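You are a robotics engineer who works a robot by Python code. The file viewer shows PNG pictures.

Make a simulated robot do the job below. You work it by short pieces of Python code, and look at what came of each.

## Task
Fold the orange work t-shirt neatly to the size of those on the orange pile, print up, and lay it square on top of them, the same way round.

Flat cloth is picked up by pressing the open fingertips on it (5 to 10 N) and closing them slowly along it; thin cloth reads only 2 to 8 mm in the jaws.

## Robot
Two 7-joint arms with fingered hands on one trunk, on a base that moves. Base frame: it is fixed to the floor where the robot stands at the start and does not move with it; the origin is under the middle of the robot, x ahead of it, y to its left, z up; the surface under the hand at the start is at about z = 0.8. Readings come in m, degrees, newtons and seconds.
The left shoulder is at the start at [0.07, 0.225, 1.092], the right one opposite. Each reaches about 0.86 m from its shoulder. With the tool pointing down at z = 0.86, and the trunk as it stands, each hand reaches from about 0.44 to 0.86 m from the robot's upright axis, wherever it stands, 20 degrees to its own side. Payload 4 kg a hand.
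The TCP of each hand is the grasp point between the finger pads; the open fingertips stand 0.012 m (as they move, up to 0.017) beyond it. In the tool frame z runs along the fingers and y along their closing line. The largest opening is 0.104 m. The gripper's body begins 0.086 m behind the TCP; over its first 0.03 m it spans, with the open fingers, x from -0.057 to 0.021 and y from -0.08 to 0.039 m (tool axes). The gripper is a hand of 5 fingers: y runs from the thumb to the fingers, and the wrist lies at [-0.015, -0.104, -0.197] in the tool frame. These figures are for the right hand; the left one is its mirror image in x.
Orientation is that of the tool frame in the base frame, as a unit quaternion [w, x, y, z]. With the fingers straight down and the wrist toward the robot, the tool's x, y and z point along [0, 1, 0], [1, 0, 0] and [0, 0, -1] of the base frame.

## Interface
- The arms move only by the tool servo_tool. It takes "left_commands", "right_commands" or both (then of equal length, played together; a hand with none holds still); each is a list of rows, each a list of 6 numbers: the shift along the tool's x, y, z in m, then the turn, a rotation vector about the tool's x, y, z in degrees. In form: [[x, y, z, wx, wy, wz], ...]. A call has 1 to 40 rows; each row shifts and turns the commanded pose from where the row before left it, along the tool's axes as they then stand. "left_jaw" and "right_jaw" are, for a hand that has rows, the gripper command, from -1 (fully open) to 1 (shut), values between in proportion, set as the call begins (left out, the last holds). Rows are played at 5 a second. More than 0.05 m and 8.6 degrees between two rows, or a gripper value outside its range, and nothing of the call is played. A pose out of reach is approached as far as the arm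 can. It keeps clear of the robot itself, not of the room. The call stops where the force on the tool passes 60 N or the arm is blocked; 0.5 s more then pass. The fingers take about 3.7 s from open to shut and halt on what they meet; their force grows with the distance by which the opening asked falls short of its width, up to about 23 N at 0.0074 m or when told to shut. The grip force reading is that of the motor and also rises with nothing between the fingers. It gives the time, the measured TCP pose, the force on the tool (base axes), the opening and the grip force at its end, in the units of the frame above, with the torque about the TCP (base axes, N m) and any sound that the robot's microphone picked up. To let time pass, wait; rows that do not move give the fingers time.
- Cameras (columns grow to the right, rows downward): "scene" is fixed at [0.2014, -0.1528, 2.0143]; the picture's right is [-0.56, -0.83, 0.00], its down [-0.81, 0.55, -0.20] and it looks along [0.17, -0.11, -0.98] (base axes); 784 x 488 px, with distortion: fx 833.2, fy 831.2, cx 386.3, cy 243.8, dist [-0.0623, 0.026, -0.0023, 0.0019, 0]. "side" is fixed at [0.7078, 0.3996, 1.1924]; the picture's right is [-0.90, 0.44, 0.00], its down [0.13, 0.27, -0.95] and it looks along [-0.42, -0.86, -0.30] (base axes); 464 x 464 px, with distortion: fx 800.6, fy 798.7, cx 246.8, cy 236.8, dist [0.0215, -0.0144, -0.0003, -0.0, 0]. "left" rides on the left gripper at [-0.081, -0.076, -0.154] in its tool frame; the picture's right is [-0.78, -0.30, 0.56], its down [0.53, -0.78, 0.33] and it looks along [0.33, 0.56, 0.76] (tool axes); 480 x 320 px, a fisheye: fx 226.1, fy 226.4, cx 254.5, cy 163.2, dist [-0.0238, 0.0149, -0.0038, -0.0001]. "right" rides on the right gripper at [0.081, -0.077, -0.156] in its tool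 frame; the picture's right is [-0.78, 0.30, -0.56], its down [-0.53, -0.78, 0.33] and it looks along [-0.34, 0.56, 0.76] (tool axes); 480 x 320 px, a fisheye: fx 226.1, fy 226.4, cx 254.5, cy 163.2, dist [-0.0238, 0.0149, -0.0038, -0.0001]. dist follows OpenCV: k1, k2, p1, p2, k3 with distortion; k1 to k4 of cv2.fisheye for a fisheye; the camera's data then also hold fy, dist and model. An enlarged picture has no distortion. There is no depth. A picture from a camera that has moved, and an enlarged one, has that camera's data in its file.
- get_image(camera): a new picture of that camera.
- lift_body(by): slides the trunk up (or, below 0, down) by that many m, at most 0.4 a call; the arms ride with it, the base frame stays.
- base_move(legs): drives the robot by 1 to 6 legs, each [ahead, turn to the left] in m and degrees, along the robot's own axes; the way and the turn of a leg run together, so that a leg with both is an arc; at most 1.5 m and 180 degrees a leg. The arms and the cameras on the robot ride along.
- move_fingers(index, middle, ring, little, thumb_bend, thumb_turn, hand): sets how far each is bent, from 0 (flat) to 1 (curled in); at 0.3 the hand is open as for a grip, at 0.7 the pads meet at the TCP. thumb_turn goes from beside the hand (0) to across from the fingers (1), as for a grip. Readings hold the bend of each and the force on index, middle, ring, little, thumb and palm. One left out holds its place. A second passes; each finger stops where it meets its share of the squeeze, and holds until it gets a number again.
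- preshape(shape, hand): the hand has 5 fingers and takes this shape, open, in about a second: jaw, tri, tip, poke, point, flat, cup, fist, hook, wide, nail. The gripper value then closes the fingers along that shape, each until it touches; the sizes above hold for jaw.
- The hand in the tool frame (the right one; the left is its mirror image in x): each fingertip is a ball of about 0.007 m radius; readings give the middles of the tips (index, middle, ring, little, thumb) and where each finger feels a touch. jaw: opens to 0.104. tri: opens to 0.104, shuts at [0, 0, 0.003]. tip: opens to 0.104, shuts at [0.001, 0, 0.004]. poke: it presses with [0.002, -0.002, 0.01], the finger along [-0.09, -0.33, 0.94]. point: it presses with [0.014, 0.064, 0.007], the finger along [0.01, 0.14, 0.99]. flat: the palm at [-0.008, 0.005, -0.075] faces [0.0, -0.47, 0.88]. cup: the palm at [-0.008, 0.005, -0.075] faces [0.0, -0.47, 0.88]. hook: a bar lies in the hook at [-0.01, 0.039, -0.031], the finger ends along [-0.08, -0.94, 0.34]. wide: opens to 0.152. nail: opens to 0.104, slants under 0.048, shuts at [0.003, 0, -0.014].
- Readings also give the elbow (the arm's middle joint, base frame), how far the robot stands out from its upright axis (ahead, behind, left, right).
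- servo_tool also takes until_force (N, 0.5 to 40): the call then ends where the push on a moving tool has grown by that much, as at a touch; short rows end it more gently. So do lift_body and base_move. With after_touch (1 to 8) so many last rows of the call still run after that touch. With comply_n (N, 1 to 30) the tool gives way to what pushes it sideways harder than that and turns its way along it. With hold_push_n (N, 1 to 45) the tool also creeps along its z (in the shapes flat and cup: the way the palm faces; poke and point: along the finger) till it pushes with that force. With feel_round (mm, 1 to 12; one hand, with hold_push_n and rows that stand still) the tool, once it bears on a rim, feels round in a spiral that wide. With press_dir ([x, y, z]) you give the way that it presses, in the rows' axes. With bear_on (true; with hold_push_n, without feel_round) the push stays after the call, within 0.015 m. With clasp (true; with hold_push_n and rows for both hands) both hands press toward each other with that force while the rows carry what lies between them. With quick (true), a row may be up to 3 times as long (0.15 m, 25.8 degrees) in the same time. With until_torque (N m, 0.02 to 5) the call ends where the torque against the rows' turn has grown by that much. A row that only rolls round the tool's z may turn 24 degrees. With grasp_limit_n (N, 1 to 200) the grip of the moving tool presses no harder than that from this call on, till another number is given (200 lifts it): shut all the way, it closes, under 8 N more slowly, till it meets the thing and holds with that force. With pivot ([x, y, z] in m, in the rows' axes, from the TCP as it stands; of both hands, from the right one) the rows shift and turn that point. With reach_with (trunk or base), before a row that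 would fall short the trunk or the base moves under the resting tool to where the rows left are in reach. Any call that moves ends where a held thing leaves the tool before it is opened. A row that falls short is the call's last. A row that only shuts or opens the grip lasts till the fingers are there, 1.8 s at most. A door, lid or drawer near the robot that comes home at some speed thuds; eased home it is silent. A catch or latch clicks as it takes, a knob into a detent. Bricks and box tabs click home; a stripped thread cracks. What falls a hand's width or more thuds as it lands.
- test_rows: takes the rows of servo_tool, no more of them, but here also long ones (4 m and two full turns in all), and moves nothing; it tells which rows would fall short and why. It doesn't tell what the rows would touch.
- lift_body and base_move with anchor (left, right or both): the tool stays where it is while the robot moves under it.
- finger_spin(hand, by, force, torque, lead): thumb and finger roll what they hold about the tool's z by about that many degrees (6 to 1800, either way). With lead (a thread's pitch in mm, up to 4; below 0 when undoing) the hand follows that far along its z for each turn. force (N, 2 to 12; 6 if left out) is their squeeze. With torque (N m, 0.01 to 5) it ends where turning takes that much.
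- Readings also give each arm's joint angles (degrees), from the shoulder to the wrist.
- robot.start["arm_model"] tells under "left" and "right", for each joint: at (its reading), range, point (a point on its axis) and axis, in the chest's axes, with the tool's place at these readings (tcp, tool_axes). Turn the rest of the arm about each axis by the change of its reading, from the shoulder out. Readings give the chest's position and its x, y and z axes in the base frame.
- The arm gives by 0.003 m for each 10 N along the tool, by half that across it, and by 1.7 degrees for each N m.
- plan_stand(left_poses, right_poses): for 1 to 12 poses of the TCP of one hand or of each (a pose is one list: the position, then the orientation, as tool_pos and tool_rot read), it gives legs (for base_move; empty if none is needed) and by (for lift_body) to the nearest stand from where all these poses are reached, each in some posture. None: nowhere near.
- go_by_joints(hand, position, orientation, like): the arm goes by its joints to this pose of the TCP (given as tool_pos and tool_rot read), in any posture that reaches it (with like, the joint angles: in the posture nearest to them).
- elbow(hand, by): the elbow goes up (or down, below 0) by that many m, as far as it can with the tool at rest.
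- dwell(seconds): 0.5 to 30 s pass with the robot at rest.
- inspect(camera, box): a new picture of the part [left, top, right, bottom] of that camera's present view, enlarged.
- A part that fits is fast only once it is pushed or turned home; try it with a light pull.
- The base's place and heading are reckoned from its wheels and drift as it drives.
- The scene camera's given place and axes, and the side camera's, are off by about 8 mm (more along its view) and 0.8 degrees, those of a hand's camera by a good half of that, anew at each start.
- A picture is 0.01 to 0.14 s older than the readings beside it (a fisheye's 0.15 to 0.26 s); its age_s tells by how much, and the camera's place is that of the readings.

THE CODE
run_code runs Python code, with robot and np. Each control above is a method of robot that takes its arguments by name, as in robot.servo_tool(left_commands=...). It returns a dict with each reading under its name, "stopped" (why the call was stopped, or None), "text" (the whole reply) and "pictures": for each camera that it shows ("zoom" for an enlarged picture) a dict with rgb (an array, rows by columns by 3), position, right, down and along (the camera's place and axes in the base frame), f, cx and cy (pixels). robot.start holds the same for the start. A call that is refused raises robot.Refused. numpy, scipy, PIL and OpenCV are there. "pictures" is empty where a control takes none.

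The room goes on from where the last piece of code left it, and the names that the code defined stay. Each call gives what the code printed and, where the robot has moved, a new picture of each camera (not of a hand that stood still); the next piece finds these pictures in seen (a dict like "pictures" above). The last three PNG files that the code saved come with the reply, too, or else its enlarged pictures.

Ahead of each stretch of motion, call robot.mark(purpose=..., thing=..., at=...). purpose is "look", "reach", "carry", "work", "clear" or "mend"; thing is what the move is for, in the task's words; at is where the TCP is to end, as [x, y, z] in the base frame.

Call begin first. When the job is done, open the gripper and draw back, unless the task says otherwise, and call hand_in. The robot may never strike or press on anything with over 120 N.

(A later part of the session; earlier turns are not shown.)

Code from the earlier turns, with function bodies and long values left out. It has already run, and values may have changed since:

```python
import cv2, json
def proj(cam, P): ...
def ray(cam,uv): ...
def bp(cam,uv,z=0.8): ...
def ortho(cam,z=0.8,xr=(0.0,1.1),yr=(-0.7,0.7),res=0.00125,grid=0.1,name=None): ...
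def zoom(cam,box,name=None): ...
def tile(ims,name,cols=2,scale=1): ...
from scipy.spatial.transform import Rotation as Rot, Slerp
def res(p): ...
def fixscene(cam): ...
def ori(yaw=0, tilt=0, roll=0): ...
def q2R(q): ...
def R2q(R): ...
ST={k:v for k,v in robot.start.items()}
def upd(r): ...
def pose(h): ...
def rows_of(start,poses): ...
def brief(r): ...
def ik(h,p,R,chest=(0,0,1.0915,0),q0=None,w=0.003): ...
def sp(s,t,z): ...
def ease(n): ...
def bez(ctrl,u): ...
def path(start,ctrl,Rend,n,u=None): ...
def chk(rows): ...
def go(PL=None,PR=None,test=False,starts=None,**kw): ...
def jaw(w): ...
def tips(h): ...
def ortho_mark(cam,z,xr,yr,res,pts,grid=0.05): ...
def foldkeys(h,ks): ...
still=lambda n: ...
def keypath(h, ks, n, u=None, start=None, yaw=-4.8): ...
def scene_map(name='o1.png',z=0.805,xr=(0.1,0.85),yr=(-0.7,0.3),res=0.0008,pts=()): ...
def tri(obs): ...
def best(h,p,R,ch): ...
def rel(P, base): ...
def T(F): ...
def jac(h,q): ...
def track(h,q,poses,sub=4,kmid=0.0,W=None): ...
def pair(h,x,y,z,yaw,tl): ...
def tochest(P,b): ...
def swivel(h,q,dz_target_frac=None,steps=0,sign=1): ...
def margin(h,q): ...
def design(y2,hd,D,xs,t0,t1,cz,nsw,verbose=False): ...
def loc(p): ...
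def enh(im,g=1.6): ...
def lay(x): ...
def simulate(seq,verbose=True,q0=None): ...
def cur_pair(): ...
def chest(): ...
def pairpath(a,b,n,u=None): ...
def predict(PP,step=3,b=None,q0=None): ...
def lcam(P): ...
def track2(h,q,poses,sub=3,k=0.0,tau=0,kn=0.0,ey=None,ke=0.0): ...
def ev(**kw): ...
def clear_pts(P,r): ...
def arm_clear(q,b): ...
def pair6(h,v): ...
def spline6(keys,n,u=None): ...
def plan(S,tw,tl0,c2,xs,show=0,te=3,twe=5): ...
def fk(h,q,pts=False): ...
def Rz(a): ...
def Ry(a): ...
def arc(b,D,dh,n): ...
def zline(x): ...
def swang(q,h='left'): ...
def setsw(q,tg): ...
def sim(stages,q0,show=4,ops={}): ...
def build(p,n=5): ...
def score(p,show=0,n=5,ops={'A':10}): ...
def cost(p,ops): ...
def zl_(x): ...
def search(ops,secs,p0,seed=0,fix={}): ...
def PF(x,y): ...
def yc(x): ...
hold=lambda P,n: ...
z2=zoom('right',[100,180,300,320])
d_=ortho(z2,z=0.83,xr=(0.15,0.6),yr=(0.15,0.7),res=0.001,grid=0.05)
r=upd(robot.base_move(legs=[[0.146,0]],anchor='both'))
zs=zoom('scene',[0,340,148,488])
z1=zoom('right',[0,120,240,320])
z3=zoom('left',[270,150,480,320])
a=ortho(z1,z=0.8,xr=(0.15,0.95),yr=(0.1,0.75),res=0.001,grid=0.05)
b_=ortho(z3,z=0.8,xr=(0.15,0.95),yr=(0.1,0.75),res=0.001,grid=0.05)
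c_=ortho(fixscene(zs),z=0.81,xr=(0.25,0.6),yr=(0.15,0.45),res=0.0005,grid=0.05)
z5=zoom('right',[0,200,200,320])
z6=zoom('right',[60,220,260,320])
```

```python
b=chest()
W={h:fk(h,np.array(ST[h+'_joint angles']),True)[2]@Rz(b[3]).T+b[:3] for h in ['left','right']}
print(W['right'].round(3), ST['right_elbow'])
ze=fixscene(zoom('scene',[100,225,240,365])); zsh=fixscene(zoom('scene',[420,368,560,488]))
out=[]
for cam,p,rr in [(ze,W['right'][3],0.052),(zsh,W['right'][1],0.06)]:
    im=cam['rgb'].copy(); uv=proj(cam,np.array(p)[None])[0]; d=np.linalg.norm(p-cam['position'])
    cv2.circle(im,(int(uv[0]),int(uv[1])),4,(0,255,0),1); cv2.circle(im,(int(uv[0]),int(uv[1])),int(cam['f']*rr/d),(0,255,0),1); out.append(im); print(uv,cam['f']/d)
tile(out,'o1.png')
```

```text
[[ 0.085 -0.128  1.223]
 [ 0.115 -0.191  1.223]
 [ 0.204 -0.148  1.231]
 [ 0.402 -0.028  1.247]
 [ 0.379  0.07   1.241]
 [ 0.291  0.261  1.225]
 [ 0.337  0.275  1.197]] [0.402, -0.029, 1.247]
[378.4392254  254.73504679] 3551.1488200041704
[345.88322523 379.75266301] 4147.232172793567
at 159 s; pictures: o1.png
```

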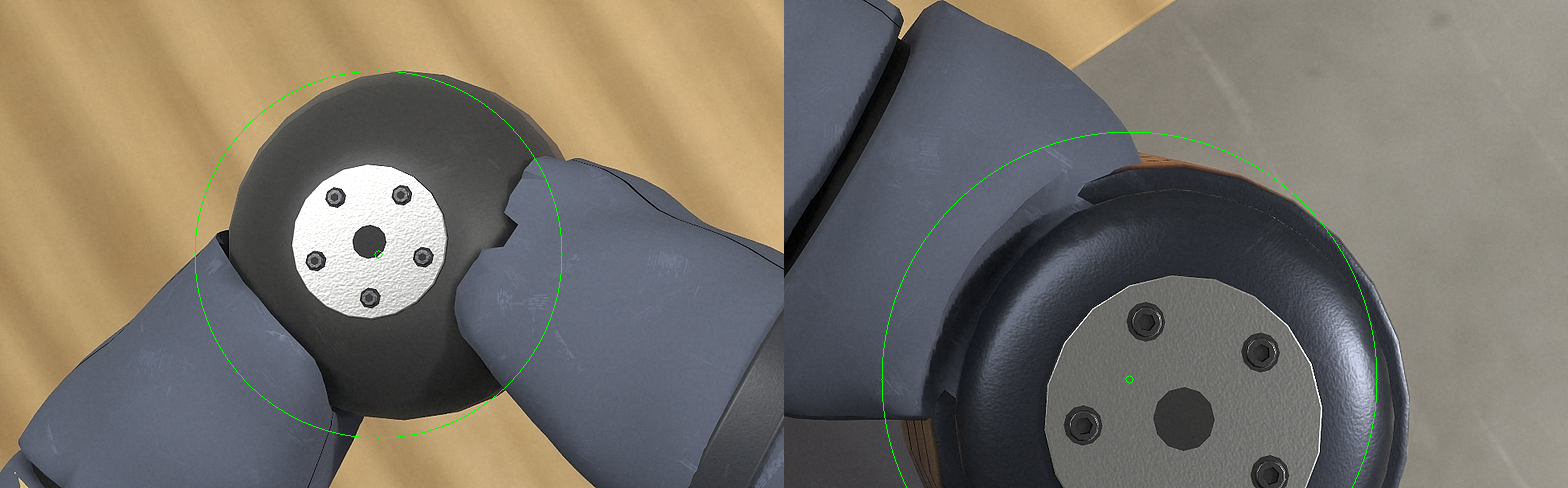

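```python
c_,yw=cur_pair(); b0=chest(); q0={h:np.array(ST[h+'_joint angles']) for h in ['left','right']}
for xe,ze_,tl in [(0.565,1.035,14),(0.575,1.025,18)]:
    KB=[[*c_,yw,22,11],[0.495,0.439,1.093,0,19,10],[0.535,0.439,1.067,0.3,tl+1,5],[xe,0.436,ze_,1.0,tl,1]]
    PB,VB=spline6(KB,16)
    b2=arc(b0,0.153,-6.5,8)
    KC=[KB[-1],[0.65,0.433,0.945,1.0,8,0],[0.72,0.433,0.877,1.0,1,0]]
    PC,VC=spline6(KC,16)
    w,mg,q=sim([('B',b0,PB),('d2',b2,hold(PB,8)),('C',b2[-1],PC)],q0,show=5)
    print(w,mg,q['j4'],b2[-1]); print(T(PB)[:100])
```

```text
B 0 [0.45 0.54 1.08] [ 44  19   4  91  36 -77 -14] sw 11 el [0.08 0.41 1.01] wr [0.27 0.53 1.22] [0.051 0.034 0.087] | R [ 95   0 -95  89  35 -94  93]
B 5 [0.49 0.55 1.09] [ 53  17   0  77  35 -76 -17] sw 10 el [0.11 0.42 1.05] wr [0.32 0.55 1.24] [0.058 0.049 0.082] | R [ 95   1 -93  81  38 -89  88]
B 10 [0.54 0.55 1.06] [ 62  15  -4  56  39 -70 -27] sw 11 el [0.15 0.41 1.09] wr [0.39 0.57 1.22] [0.077 0.067 0.065] | R [ 91   3 -93  72  39 -79  82]
B 15 [0.56 0.55 1.03] [ 65  14  -8  46  43 -65 -32] sw 13 el [0.15 0.41 1.1 ] wr [0.41 0.57 1.19] [0.082 0.072 0.061] | R [ 89   3 -93  69  38 -74  81]
d2 0 [0.56 0.55 1.03] [ 60  17  -8  56  43 -68 -27] sw 15 el [0.16 0.43 1.08] wr [0.41 0.57 1.19] [0.075 0.067 0.061] | R [ 89   4 -94  73  38 -77  83]
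d2 5 [0.56 0.55 1.03] [ 39  27   0  91  46 -80 -15] sw 20 el [0.18 0.47 1.01] wr [0.41 0.57 1.19] [0.066 0.038 0.061] | R [ 90   2 -94  91  37 -89  92]
d2 7 [0.56 0.55 1.03] [ 32  30   5 102  48 -83 -12] sw 22 el [0.19 0.49 0.99] wr [0.41 0.57 1.19] [0.07  0.025 0.061] | R [ 89   0 -94  97  37 -93  96]
C 0 [0.56 0.55 1.03] [ 32  30   5 101  47 -83 -12] sw 22 el [0.19 0.49 0.99] wr [0.41 0.57 1.19] [0.07  0.025 0.061] | R [ 89   1 -94  96  37 -93  96]
C 5 [0.61 0.54 0.98] [ 35  26  -1  89  44 -77 -16] sw 22 el [0.22 0.47 0.99] wr [0.46 0.57 1.15] [0.096 0.047 0.061] | R [ 85   3 -97  89  35 -83  93]
C 10 [0.68 0.54 0.91] [ 46  19  -8  62  39 -67 -23] sw 20 el [0.28 0.45 1.02] wr [0.56 0.57 1.09] [0.138 0.099 0.061] | R [ 75   4 -91  70  33 -68  79]
C 15 [0.72 0.54 0.88] [ 56  15 -12  40  39 -60 -28] sw 19 el [0.32 0.44 1.06] wr [0.6  0.57 1.07] [0.155 0.131 0.061] | R [ 71   0 -86  56  35 -61  69]
[0.051 0.025 0.061] {'left': (np.float64(32.125914024891), 6), 'right': (np.float64(21.037178244568892), 6)} 40.48716909025649 [ 0.09533962  0.03965494  1.223      19.38604086]
every row is in reach
left fingertips at the last pose, as now bent (base frame): [[0.575, 0.534, 1.
B 0 [0.45 0.54 1.08] [ 44  19   4  91  36 -77 -14] sw 11 el [0.08 0.41 1.01] wr [0.27 0.53 1.22] [0.051 0.034 0.087] | R [ 95   0 -94  89  35 -94  93]
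B 5 [0.5  0.55 1.09] [ 54  17   0  77  35 -76 -18] sw 10 el [0.12 0.42 1.05] wr [0.33 0.55 1.24] [0.059 0.051 0.082] | R [ 95   1 -93  81  38 -88  88]
B 10 [0.55 0.55 1.05] [ 60  14  -3  57  41 -66 -30] sw 10 el [0.14 0.41 1.08] wr [0.38 0.57 1.2 ] [0.077 0.067 0.065] | R [ 91   3 -95  73  35 -78  85]
B 15 [0.57 0.55 1.02] [ 63  14  -7  46  45 -60 -35] sw 13 el [0.15 0.41 1.09] wr [0.41 0.57 1.17] [0.083 0.073 0.062] | R [ 88   3 -96  68  34 -73  83]
d2 0 [0.57 0.55 1.02] [ 58  16  -7  56  45 -63 -30] sw 15 el [0.15 0.42 1.07] wr [0.41 0.57 1.17] [0.075 0.067 0.062] | R [ 89   3 -96  73  34 -75  85]
d2 5 [0.57 0.55 1.02] [ 37  26   0  91  47 -74 -17] sw 21 el [0.17 0.47 1.  ] wr [0.41 0.57 1.17] [0.063 0.043 0.062] | R [ 89   2 -97  91  32 -88  94]
d2 7 [0.57 0.55 1.02] [ 29  29   6 101  48 -76 -14] sw 23 el [0.18 0.48 0.98] wr [0.41 0.57 1.17] [0.064 0.029 0.062] | R [ 89   0 -97  96  32 -93  97]
C 0 [0.57 0.55 1.02] [ 29  29   5 101  48 -76 -14] sw 23 el [0.18 0.48 0.98] wr [0.41 0.57 1.17] [0.065 0.029 0.062] | R [ 89   0 -97  96  32 -93  97]
C 5 [0.62 0.54 0.98] [ 35  26  -2  89  44 -74 -16] sw 23 el [0.21 0.47 0.99] wr [0.47 0.57 1.14] [0.094 0.045 0.062] | R [ 85   3 -97  89  34 -82  93]
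C 10 [0.68 0.54 0.91] [ 47  19  -9  61  39 -67 -23] sw 21 el [0.28 0.46 1.02] wr [0.56 0.57 1.09] [0.137 0.098 0.061] | R [ 75   4 -90  69  34 -68  79]
C 15 [0.72 0.54 0.88] [ 56  15 -13  40  39 -59 -28] sw 20 el [0.32 0.44 1.06] wr [0.6  0.57 1.07] [0.155 0.13  0.061] | R [ 71   0 -86  56  35 -61  69]
[0.05  0.029 0.061] {'left': (np.float64(36.49190779669566), 2), 'right': (np.float64(21.067452555764334), 6)} 40.48725854455757 [ 0.09533962  0.03965494  1.223      19.38604086]
every row is in reach
left fingertips at the last pose, as now bent (base frame): [[0.586, 0.534, 1.
at 159 s; pictures: scene, side
```

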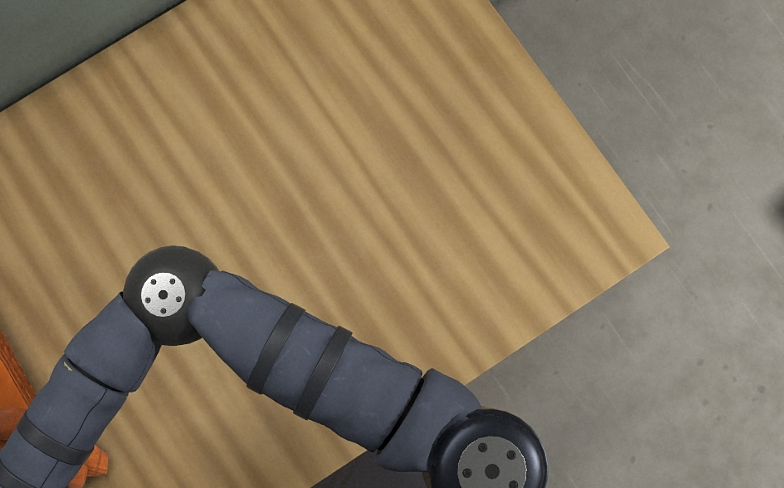

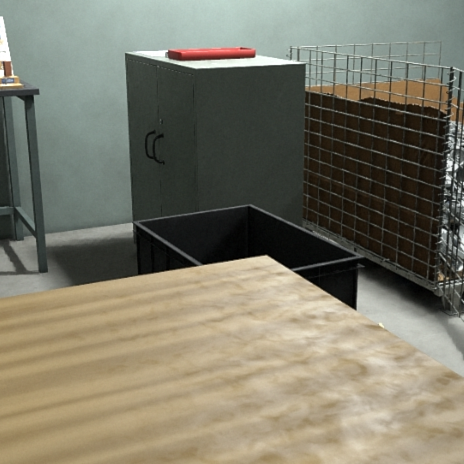

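```python
KB1=[[*c_,yw,22,11],[0.48,0.438,1.097,0.3,18,11],[0.51,0.44,1.097,0,13,9]]
PB1,_=spline6(KB1,10)
t=T(PB1); print(t[:60])
w,mg,q=sim([('B',b0,PB1)],q0,show=0); print(w,mg,q['j4'])
if 'every row' in t and w.min()>0.025:
    robot.mark(purpose='carry',thing='orange work t-shirt',at=[0.51,0.44,1.097])
    r=go(PB1['left'],PB1['right'])
    zs=zoom('scene',[0,340,148,488]); z1=zoom('right',[0,120,240,320]); z3=zoom('left',[270,150,480,320])
    a=ortho(z1,z=0.85,xr=(0.25,0.65),yr=(0.15,0.7),res=0.0008,grid=0.05)
    b_=ortho(z3,z=0.85,xr=(0.25,0.65),yr=(0.15,0.7),res=0.0008,grid=0.05)
    c2=ortho(fixscene(zs),z=0.85,xr=(0.25,0.65),yr=(0.15,0.7),res=0.0008,grid=0.05)
    tile([enh(x,0.75) for x in [a,b_,c2,z1['rgb']]],'o2.png')
```

```text
every row is in reach
left fingertips at the last pose, as n
[0.05  0.034 0.076] {'left': (np.float64(35.89843017612651), 6), 'right': (np.float64(21.04621177215165), 6)} 67.38848171779455
t 162.0 stopped None
left [0.5097, 0.5494, 1.096] yaw,tilt,roll [ 6.3 15.2 -2. ] F [-1.5, -0.3, 0.6] w 0.0022 gf 22.7 [0.0, 0.0, 0.0, 0.0, 0.0, 0.0] q [60.5, 16.4, -3.2, 67.3, 34.3, -79.2, -18.1] elb [0.136, 0.421, 1.084]
right [0.5102, 0.3304, 1.0967] yaw,tilt,roll [18.7 14.8 -0.9] F [1.6, 0.4, -0.1] w 0.0025 gf 22.9 [0.1, 0.0, 0.0, 0.0, 0.1, 0.1] q [93.9, 1.6, -88.4, 76.1, 42.0, -85.9, 82.4] elb [0.407, -0.038, 1.246]
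base [-0.0482, -0.019, 26.0] chest [-0.0455, -0.0191, 1.223]
at 162 s; pictures: scene, right, left, side, o2.png
```

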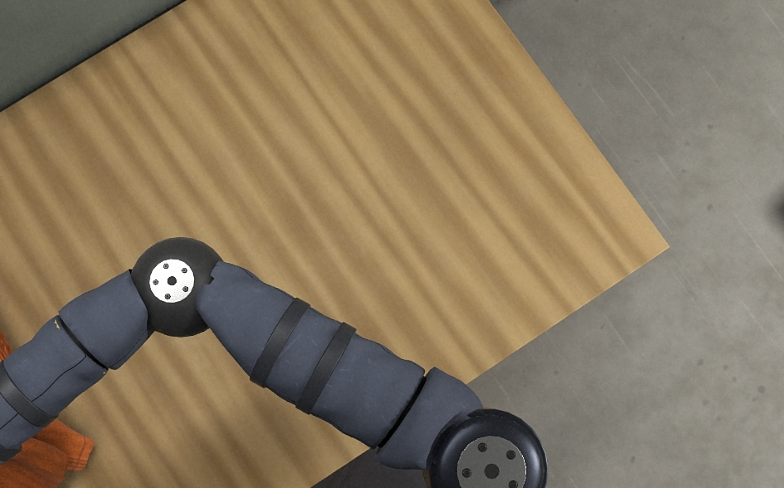

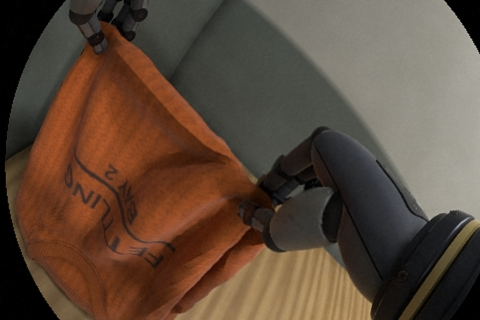

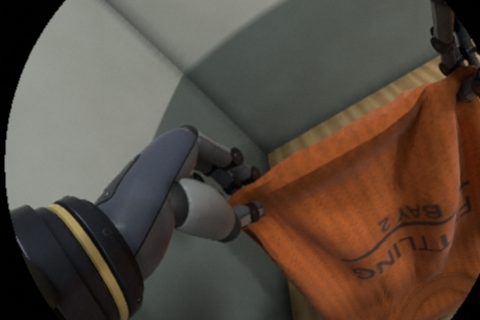

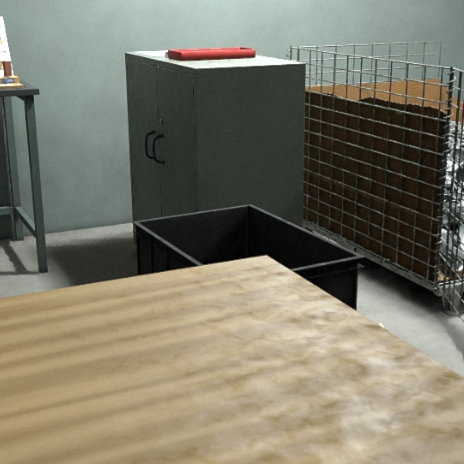

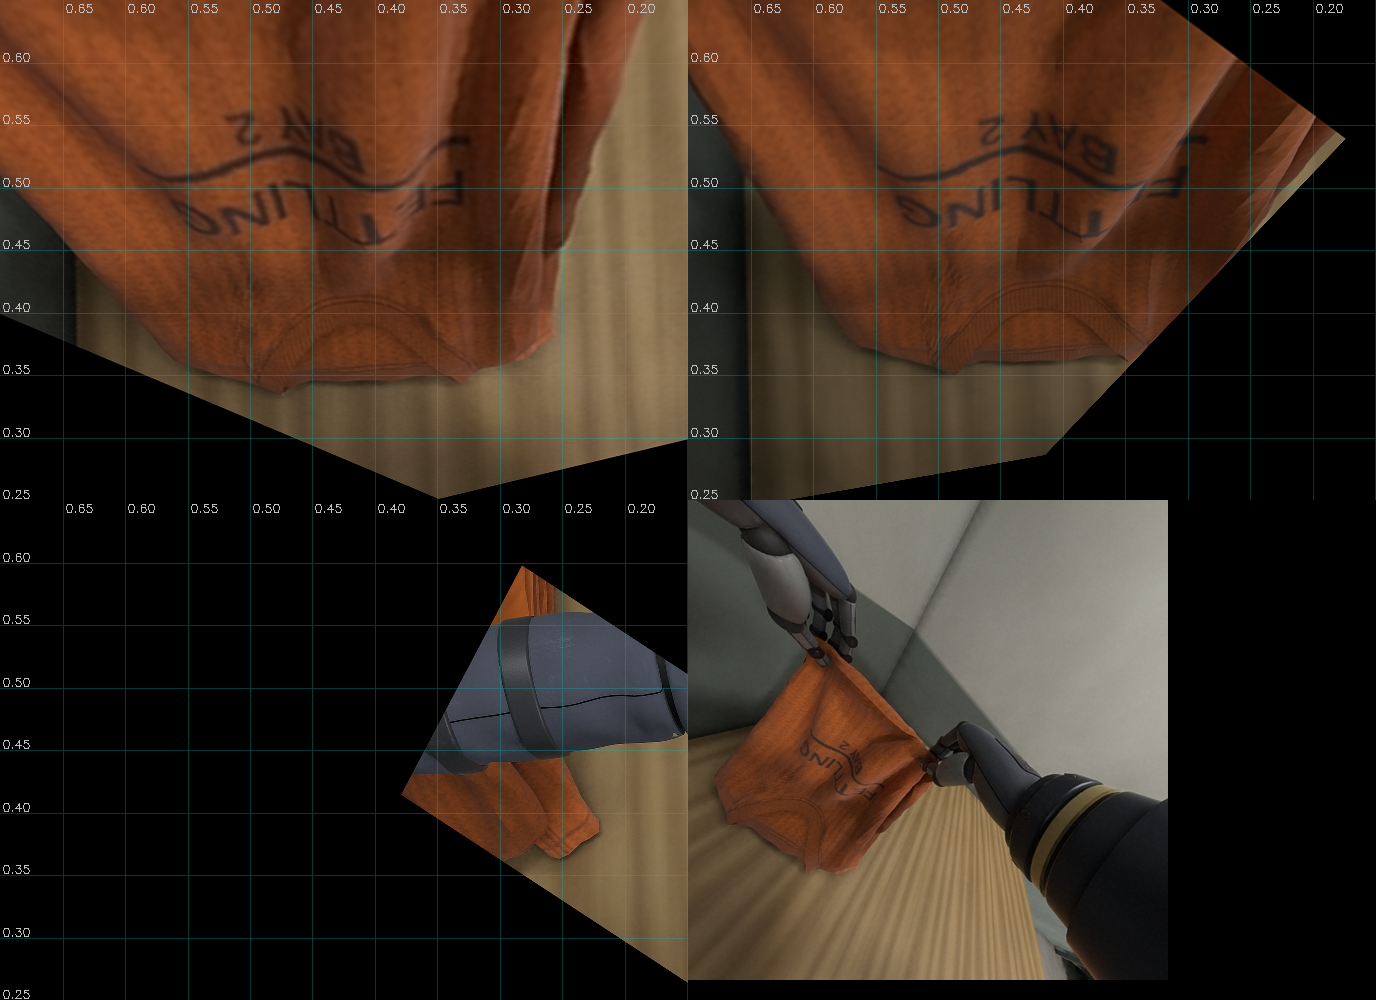

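```python
zs=zoom('scene',[0,388,130,488]); z5=zoom('right',[0,200,200,320]); z6=zoom('right',[100,220,280,320]); z7=zoom('left',[290,220,480,320])
tile([enh(x['rgb'],0.75) for x in [zs,z5,z6,z7]],'o3.png',scale=1.2)
```

```text
at 162 s; pictures: o3.png
```

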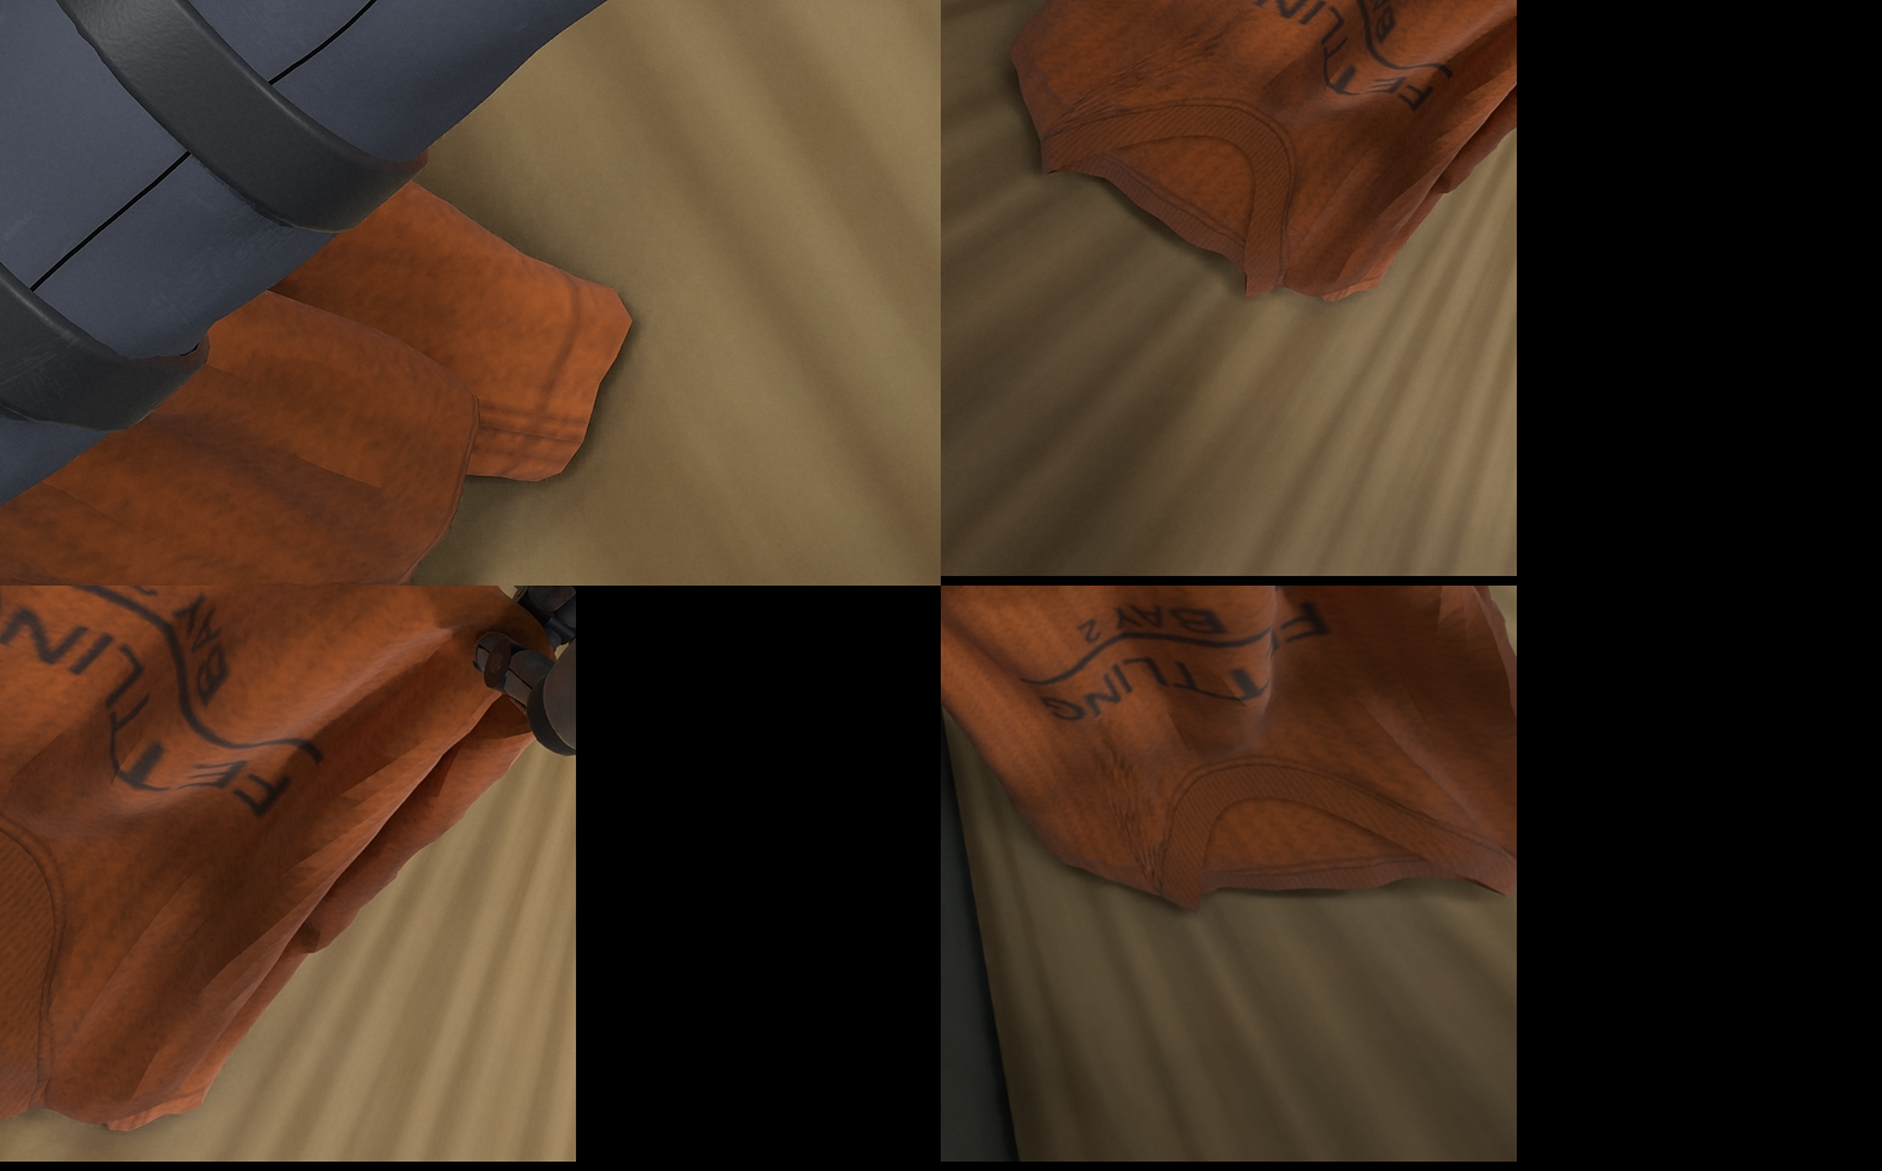

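```python
c_,yw=cur_pair(); b0=chest(); q0={h:np.array(ST[h+'_joint angles']) for h in ['left','right']}
KB2=[[*c_,yw,13,9],[0.543,0.442,1.103,-1,13,7],[0.565,0.44,1.08,0,14,4],[0.577,0.437,1.04,0.8,17,1]]
PB2,_=spline6(KB2,13)
t=T(PB2); print(t[:60])
w,mg,q=sim([('B',b0,PB2)],q0,show=3); print(w,mg,q['j4'])
if 'every row' in t and w.min()>0.025:
    robot.mark(purpose='carry',thing='orange work t-shirt',at=[0.577,0.437,1.04])
    r=go(PB2['left'],PB2['right'])
    zs=zoom('scene',[0,340,148,488]); z1=zoom('right',[0,120,240,320]); z3=zoom('left',[270,150,480,320]); z5=zoom('right',[0,200,200,320])
    a=ortho(z5,z=0.86,xr=(0.25,0.65),yr=(0.15,0.7),res=0.0008,grid=0.05)
    b_=ortho(z3,z=0.86,xr=(0.25,0.65),yr=(0.15,0.7),res=0.0008,grid=0.05)
    c2=ortho(fixscene(zs),z=0.85,xr=(0.25,0.65),yr=(0.15,0.7),res=0.0008,grid=0.05)
    tile([enh(x,0.75) for x in [a,b_,c2,z1['rgb']]],'o2.png')
```

```text
every row is in reach
left fingertips at the last pose, as n
B 0 [0.51 0.55 1.1 ] [ 61  16  -3  67  34 -79 -18] sw 11 el [0.14 0.42 1.09] wr [0.36 0.55 1.26] [0.066 0.059 0.076] | R [ 94   2 -88  76  42 -86  82]
B 3 [0.54 0.55 1.1 ] [ 66  15  -5  57  36 -76 -22] sw 11 el [0.15 0.42 1.11] wr [0.38 0.56 1.26] [0.076 0.066 0.069] | R [ 94   1 -88  71  43 -84  80]
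B 6 [0.56 0.55 1.08] [ 69  14  -7  47  39 -69 -27] sw 11 el [0.16 0.42 1.13] wr [0.41 0.57 1.24] [0.086 0.075 0.063] | R [ 93   2 -89  68  41 -79  77]
B 9 [0.57 0.55 1.05] [ 67  14  -8  44  43 -63 -32] sw 13 el [0.16 0.41 1.12] wr [0.41 0.57 1.21] [0.086 0.076 0.061] | R [ 90   3 -92  67  37 -75  79]
B 12 [0.58 0.55 1.04] [ 66  14 -10  44  46 -61 -33] sw 15 el [0.16 0.42 1.11] wr [0.41 0.57 1.19] [0.082 0.073 0.06 ] | R [ 89   3 -93  68  35 -74  80]
[0.066 0.059 0.06 ] {'left': (np.float64(36.18231086108797), 6), 'right': (np.float64(24.10217687486639), 2)} 43.65289177821149
t 165.2 stopped None
left [0.5759, 0.5471, 1.0409] yaw,tilt,roll [-0.2 19.5 -1.7] F [-1.3, 0.0, 1.0] w 0.0022 gf 23.2 [0.1, 0.0, 0.0, 0.0, 0.0, 0.0] q [65.3, 11.7, -3.0, 44.2, 40.1, -62.5, -34.9] elb [0.162, 0.405, 1.106]
right [0.5786, 0.3277, 1.0397] yaw,tilt,roll [19.7 18.1 -2.2] F [2.6, -0.5, -0.4] w 0.0025 gf 22.8 [0.0, 0.1, 0.0, 0.0, 0.0, 0.0] q [88.5, 2.7, -92.9, 67.1, 35.1, -73.9, 80.1] elb [0.411, -0.043, 1.213]
base [-0.0482, -0.019, 26.0] chest [-0.0456, -0.019, 1.2232]
at 166 s; pictures: scene, right, left, side, o2.png
```

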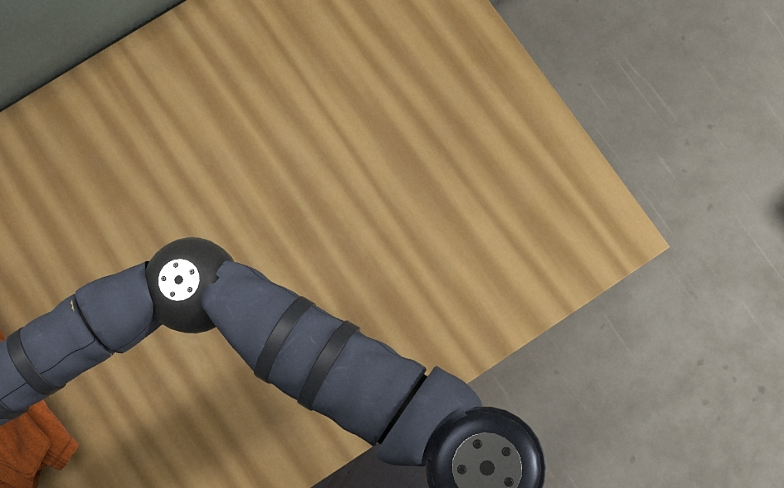

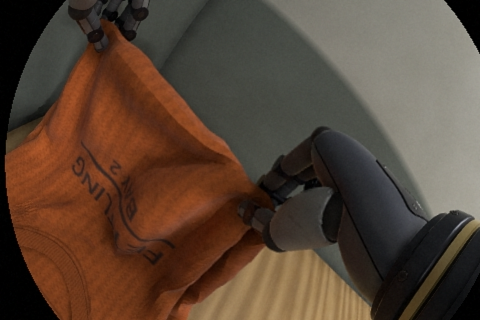

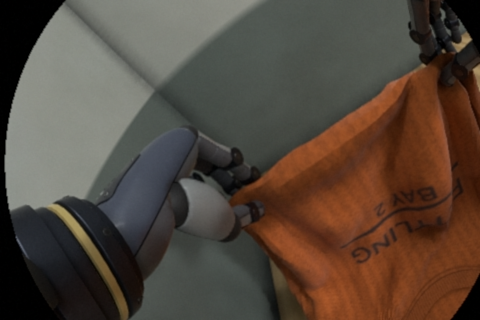

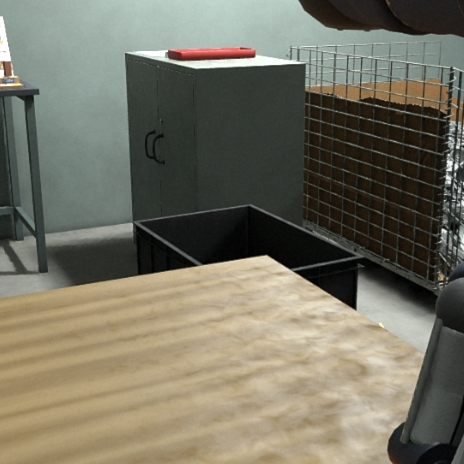

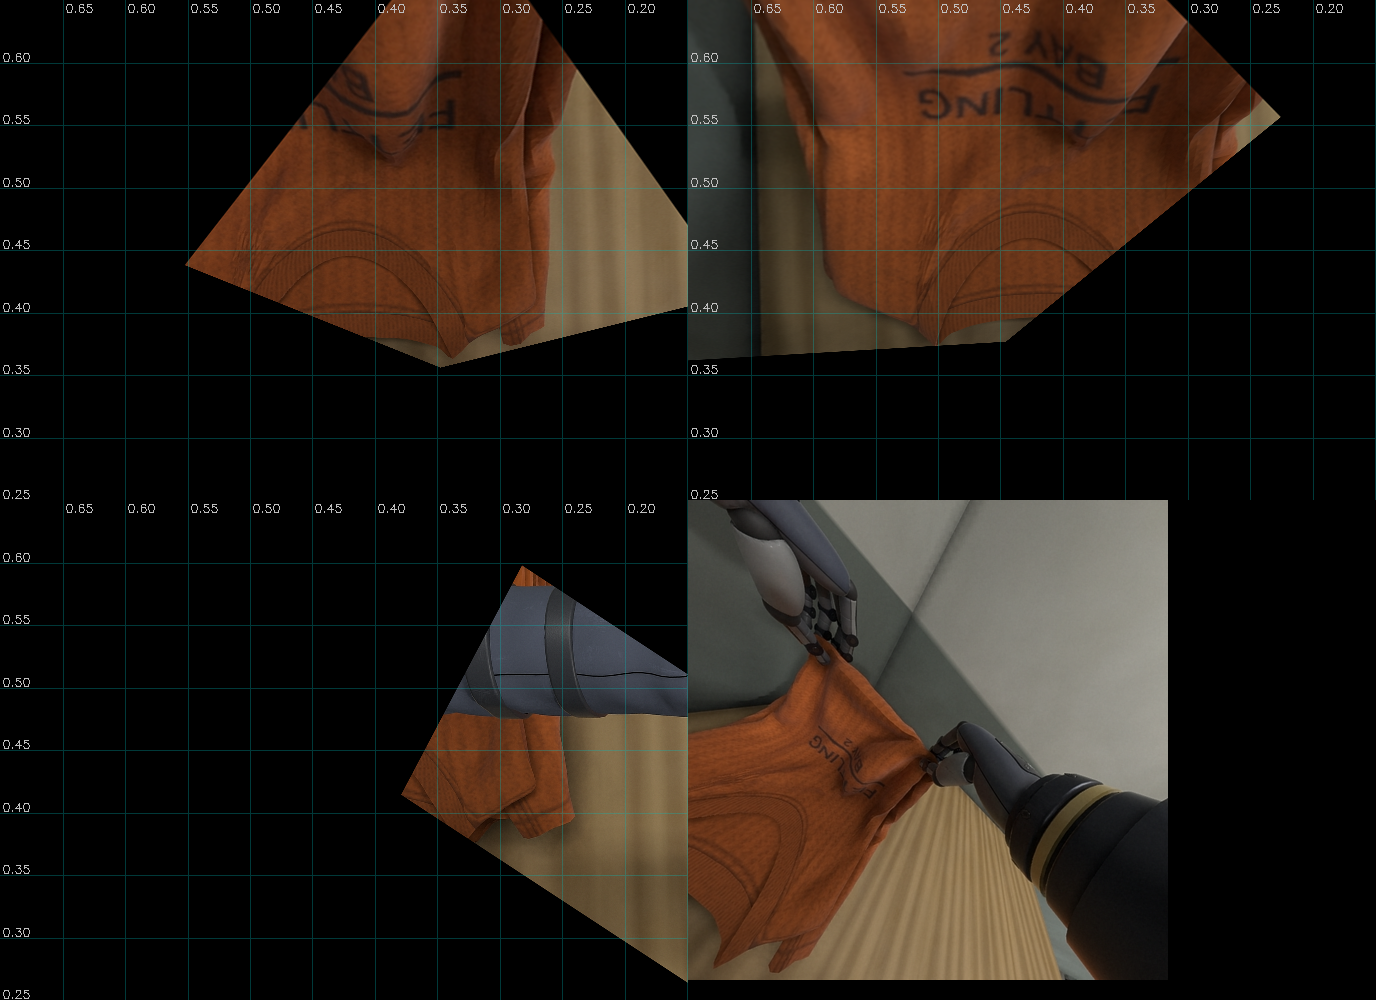

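```python
c_,yw=cur_pair(); b0=chest(); q0={h:np.array(ST[h+'_joint angles']) for h in ['left','right']}
K0=[*c_,yw,17,1]
print([np.degrees(Rot.from_matrix(pose(h)[1].T@pair6(h,K0)[1]).magnitude()).round(1) for h in ['left','right']])
PH={h:[pair6(h,K0)]*8 for h in ['left','right']}
KC=[K0,[0.65,0.433,0.95,1.0,9,0],[0.725,0.433,0.877,1.0,1,0]]
PC,VC=spline6(KC,16)
for D,dh in [(0.153,-6.5),(0.145,-6.5),(0.145,-9),(0.153,-9),(0.14,-4),(0.15,-12)]:
    b2=arc(b0,D,dh,8)
    w,mg,q=sim([('d2',b2,PH),('C',b2[-1],PC)],q0,show=0)
    print(D,dh,w,mg,round(q['j4']),b2[-1].round(3))
```

```text
[np.float64(0.6), np.float64(0.4)]
0.153 -6.5 [0.082 0.044 0.059] {'left': (np.float64(32.684113166993), 6), 'right': (np.float64(20.876594340393922), 6)} 38 [ 0.096  0.04   1.223 19.381]
0.145 -6.5 [0.082 0.045 0.059] {'left': (np.float64(30.197725734549593), 4), 'right': (np.float64(21.91969714603766), 2)} 32 [ 0.088  0.037  1.223 19.381]
0.145 -9 [0.084 0.047 0.059] {'left': (np.float64(32.71235072823221), 6), 'right': (np.float64(16.629963652827687), 2)} 38 [ 0.089  0.034  1.223 16.881]
0.153 -9 [0.083 0.045 0.059] {'left': (np.float64(32.108802510768456), 6), 'right': (np.float64(18.1174867758199), 2)} 43 [ 0.097  0.037  1.223 16.881]
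0.14 -4 [0.08  0.046 0.059] {'left': (np.float64(13.629359192238011), 4), 'right': (np.float64(21.40234821902935), 6)} 16 [ 0.082  0.038  1.223 21.881]
0.15 -12 [0.085 0.047 0.059] {'left': (np.float64(31.788630388756772), 6), 'right': (np.float64(10.91265440178282), 2)} 40 [ 0.095  0.032  1.223 13.881]
at 166 s; pictures: none, as the robot has not moved
```

```python
r=upd(robot.base_move(legs=[[0.153,-8]],anchor='both')); brief(r)
print([l for l in r['text'].split('\n') if 'stop' in l or 'short' in l])
print(cur_pair(),swang(ST['left_joint angles']),arm_clear(ST['left_joint angles'],chest()))
zs=zoom('scene',[0,340,148,488]); z1=zoom('right',[0,120,240,320]); z3=zoom('left',[270,150,480,320]); z5=zoom('right',[0,200,200,320])
a=ortho(z5,z=0.86,xr=(0.25,0.65),yr=(0.15,0.7),res=0.0008,grid=0.05)
b_=ortho(z3,z=0.86,xr=(0.25,0.65),yr=(0.15,0.7),res=0.0008,grid=0.05)
c2=ortho(fixscene(zs),z=0.85,xr=(0.25,0.65),yr=(0.15,0.7),res=0.0008,grid=0.05)
tile([enh(x,0.75) for x in [a,b_,c2,z1['rgb']]],'o2.png')
```

```text
t 169.6 stopped None
left [0.5664, 0.549, 1.0408] yaw,tilt,roll [-0.1 19.5 -1.7] F [-0.2, 0.6, 0.6] w 0.0022 gf 23.4 [0.0, 0.0, 0.1, 0.1, 0.0, 0.0] q [31.5, 25.4, 11.9, 101.6, 44.8, -84.3, -17.0] elb [0.203, 0.463, 0.978]
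right [0.571, 0.3293, 1.0402] yaw,tilt,roll [20.4 18.4 -2.3] F [1.8, 0.7, -0.7] w 0.0025 gf 23.3 [0.0, 0.0, 0.0, 0.0, 0.0, 0.0] q [89.8, -1.7, -94.2, 94.3, 34.4, -92.7, 94.3] elb [0.531, -0.024, 1.218]
base [0.0928, 0.0331, 18.6] chest [0.0912, 0.036, 1.2205]
['stops so far: 3']
(array([0.5687 , 0.43915, 1.0405 ]), np.float64(1.1994632782441244)) 14.48973900914041 (array([0.092, 0.052, 0.06 ]), array([0.20389133, 0.46350897, 0.97800229]), array([0.40256309, 0.57044638, 1.19142587]))
at 170 s; pictures: scene, right, left, side, o2.png
```

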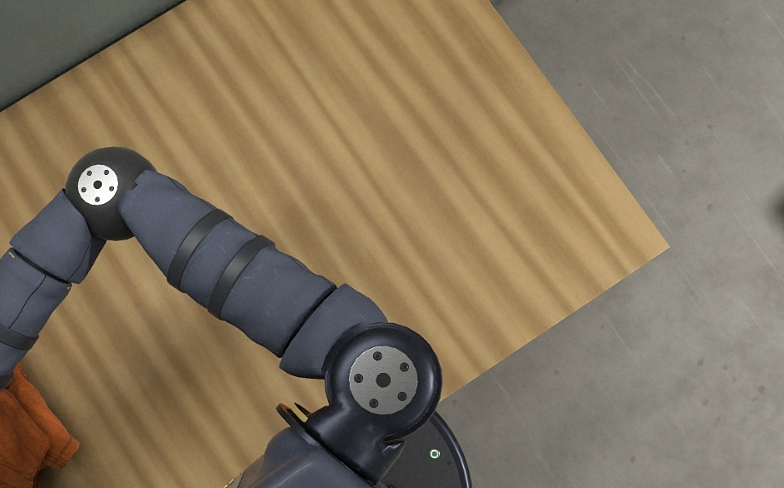

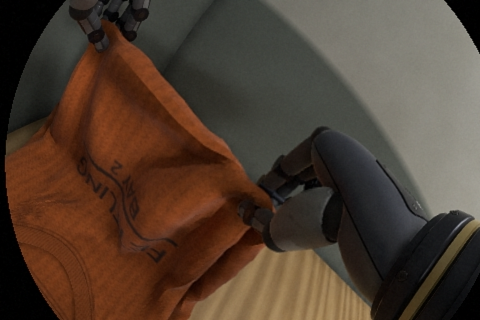

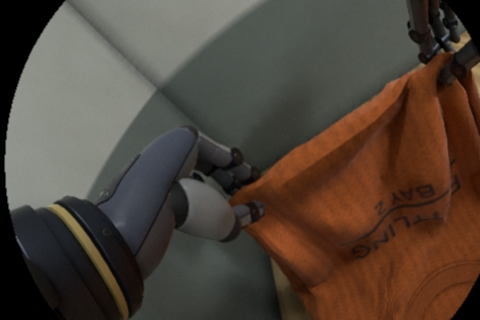

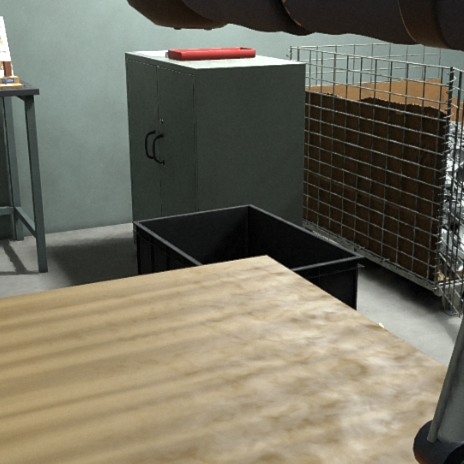

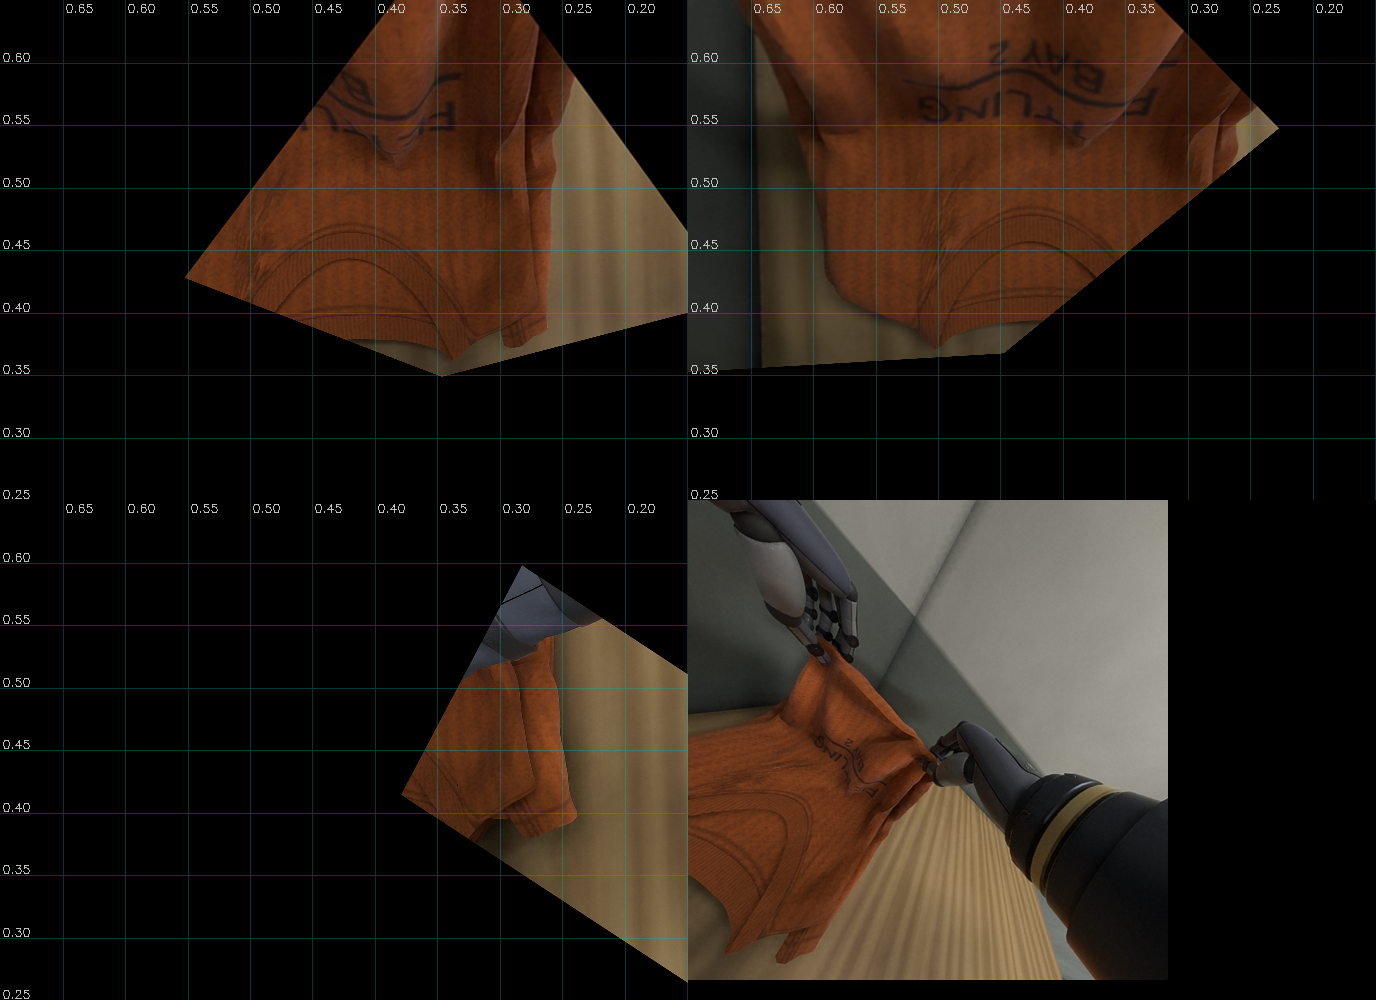

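```python
c_,yw=cur_pair(); b0=chest(); q0={h:np.array(ST[h+'_joint angles']) for h in ['left','right']}
KC1=[[*c_,yw,17,1],[0.615,0.436,0.995,1.0,10,0],[0.655,0.433,0.95,1.0,3,0]]
PC1,_=spline6(KC1,12)
t=T(PC1); print(t[:60])
w,mg,q=sim([('C',b0,PC1)],q0,show=3); print(w,mg,q['j4'])
if 'every row' in t and w.min()>0.025:
    robot.mark(purpose='carry',thing='orange work t-shirt',at=[0.655,0.433,0.95])
    r=go(PC1['left'],PC1['right'])
    zs=zoom('scene',[0,320,168,488]); z1=zoom('right',[60,40,300,260]); z3=zoom('left',[230,50,460,270])
    a=ortho(z1,z=0.848,xr=(0.5,0.95),yr=(0.15,0.7),res=0.0008,grid=0.05)
    b_=ortho(z3,z=0.848,xr=(0.5,0.95),yr=(0.15,0.7),res=0.0008,grid=0.05)
    c2=ortho(fixscene(zs),z=0.85,xr=(0.25,0.65),yr=(0.15,0.7),res=0.0008,grid=0.05)
    tile([enh(x,0.75) for x in [a,b_,c2,z1['rgb']]],'o2.png')
```

```text
every row is in reach
left fingertips at the last pose, as n
C 0 [0.57 0.55 1.04] [ 32  25  12 101  45 -84 -17] sw 15 el [0.21 0.46 0.98] wr [0.41 0.57 1.19] [0.093 0.052 0.059] | R [ 90  -2 -94  94  34 -92  94]
C 3 [0.59 0.55 1.02] [ 34  24   8  95  43 -83 -18] sw 15 el [0.22 0.46 0.98] wr [0.44 0.57 1.18] [0.104 0.058 0.058] | R [ 88   0 -94  91  35 -88  92]
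C 6 [0.62 0.55 0.98] [ 39  22   3  84  39 -81 -20] sw 16 el [0.24 0.46 1.  ] wr [0.48 0.57 1.16] [0.121 0.075 0.059] | R [ 85   2 -94  83  38 -80  88]
C 9 [0.65 0.54 0.96] [ 43  20  -1  74  36 -79 -21] sw 16 el [0.27 0.45 1.01] wr [0.52 0.57 1.14] [0.135 0.092 0.061] | R [ 82   2 -94  76  41 -73  83]
C 11 [0.65 0.54 0.95] [ 45  20  -2  72  36 -78 -21] sw 16 el [0.27 0.45 1.01] wr [0.53 0.57 1.14] [0.137 0.096 0.061] | R [ 82   2 -94  75  41 -72  82]
[0.093 0.052 0.058] {'left': (np.float64(30.65699081750097), 6), 'right': (np.float64(21.371041216762144), 2)} 71.94736482118302
t 173.6 stopped None
left [0.6532, 0.5431, 0.9501] yaw,tilt,roll [-1.4  5.2 -2.4] F [-0.5, -0.1, 2.4] w 0.0022 gf 22.7 [0.1, 0.0, 0.1, 0.1, 0.0, 0.0] q [44.6, 20.3, -2.4, 71.7, 36.2, -78.2, -21.0] elb [0.2709, 0.452, 1.015]
right [0.6577, 0.3227, 0.9496] yaw,tilt,roll [19.2  5.2  2.3] F [0.7, 1.6, 0.5] w 0.0025 gf 23.0 [0.0, 0.0, 0.1, 0.0, 0.0, 0.1] q [81.1, 2.5, -93.1, 74.7, 40.8, -71.9, 81.6] elb [0.536, -0.048, 1.169]
base [0.0928, 0.0331, 18.7] chest [0.091, 0.0359, 1.2211]
at 174 s; pictures: scene, right, left, side, o2.png
```

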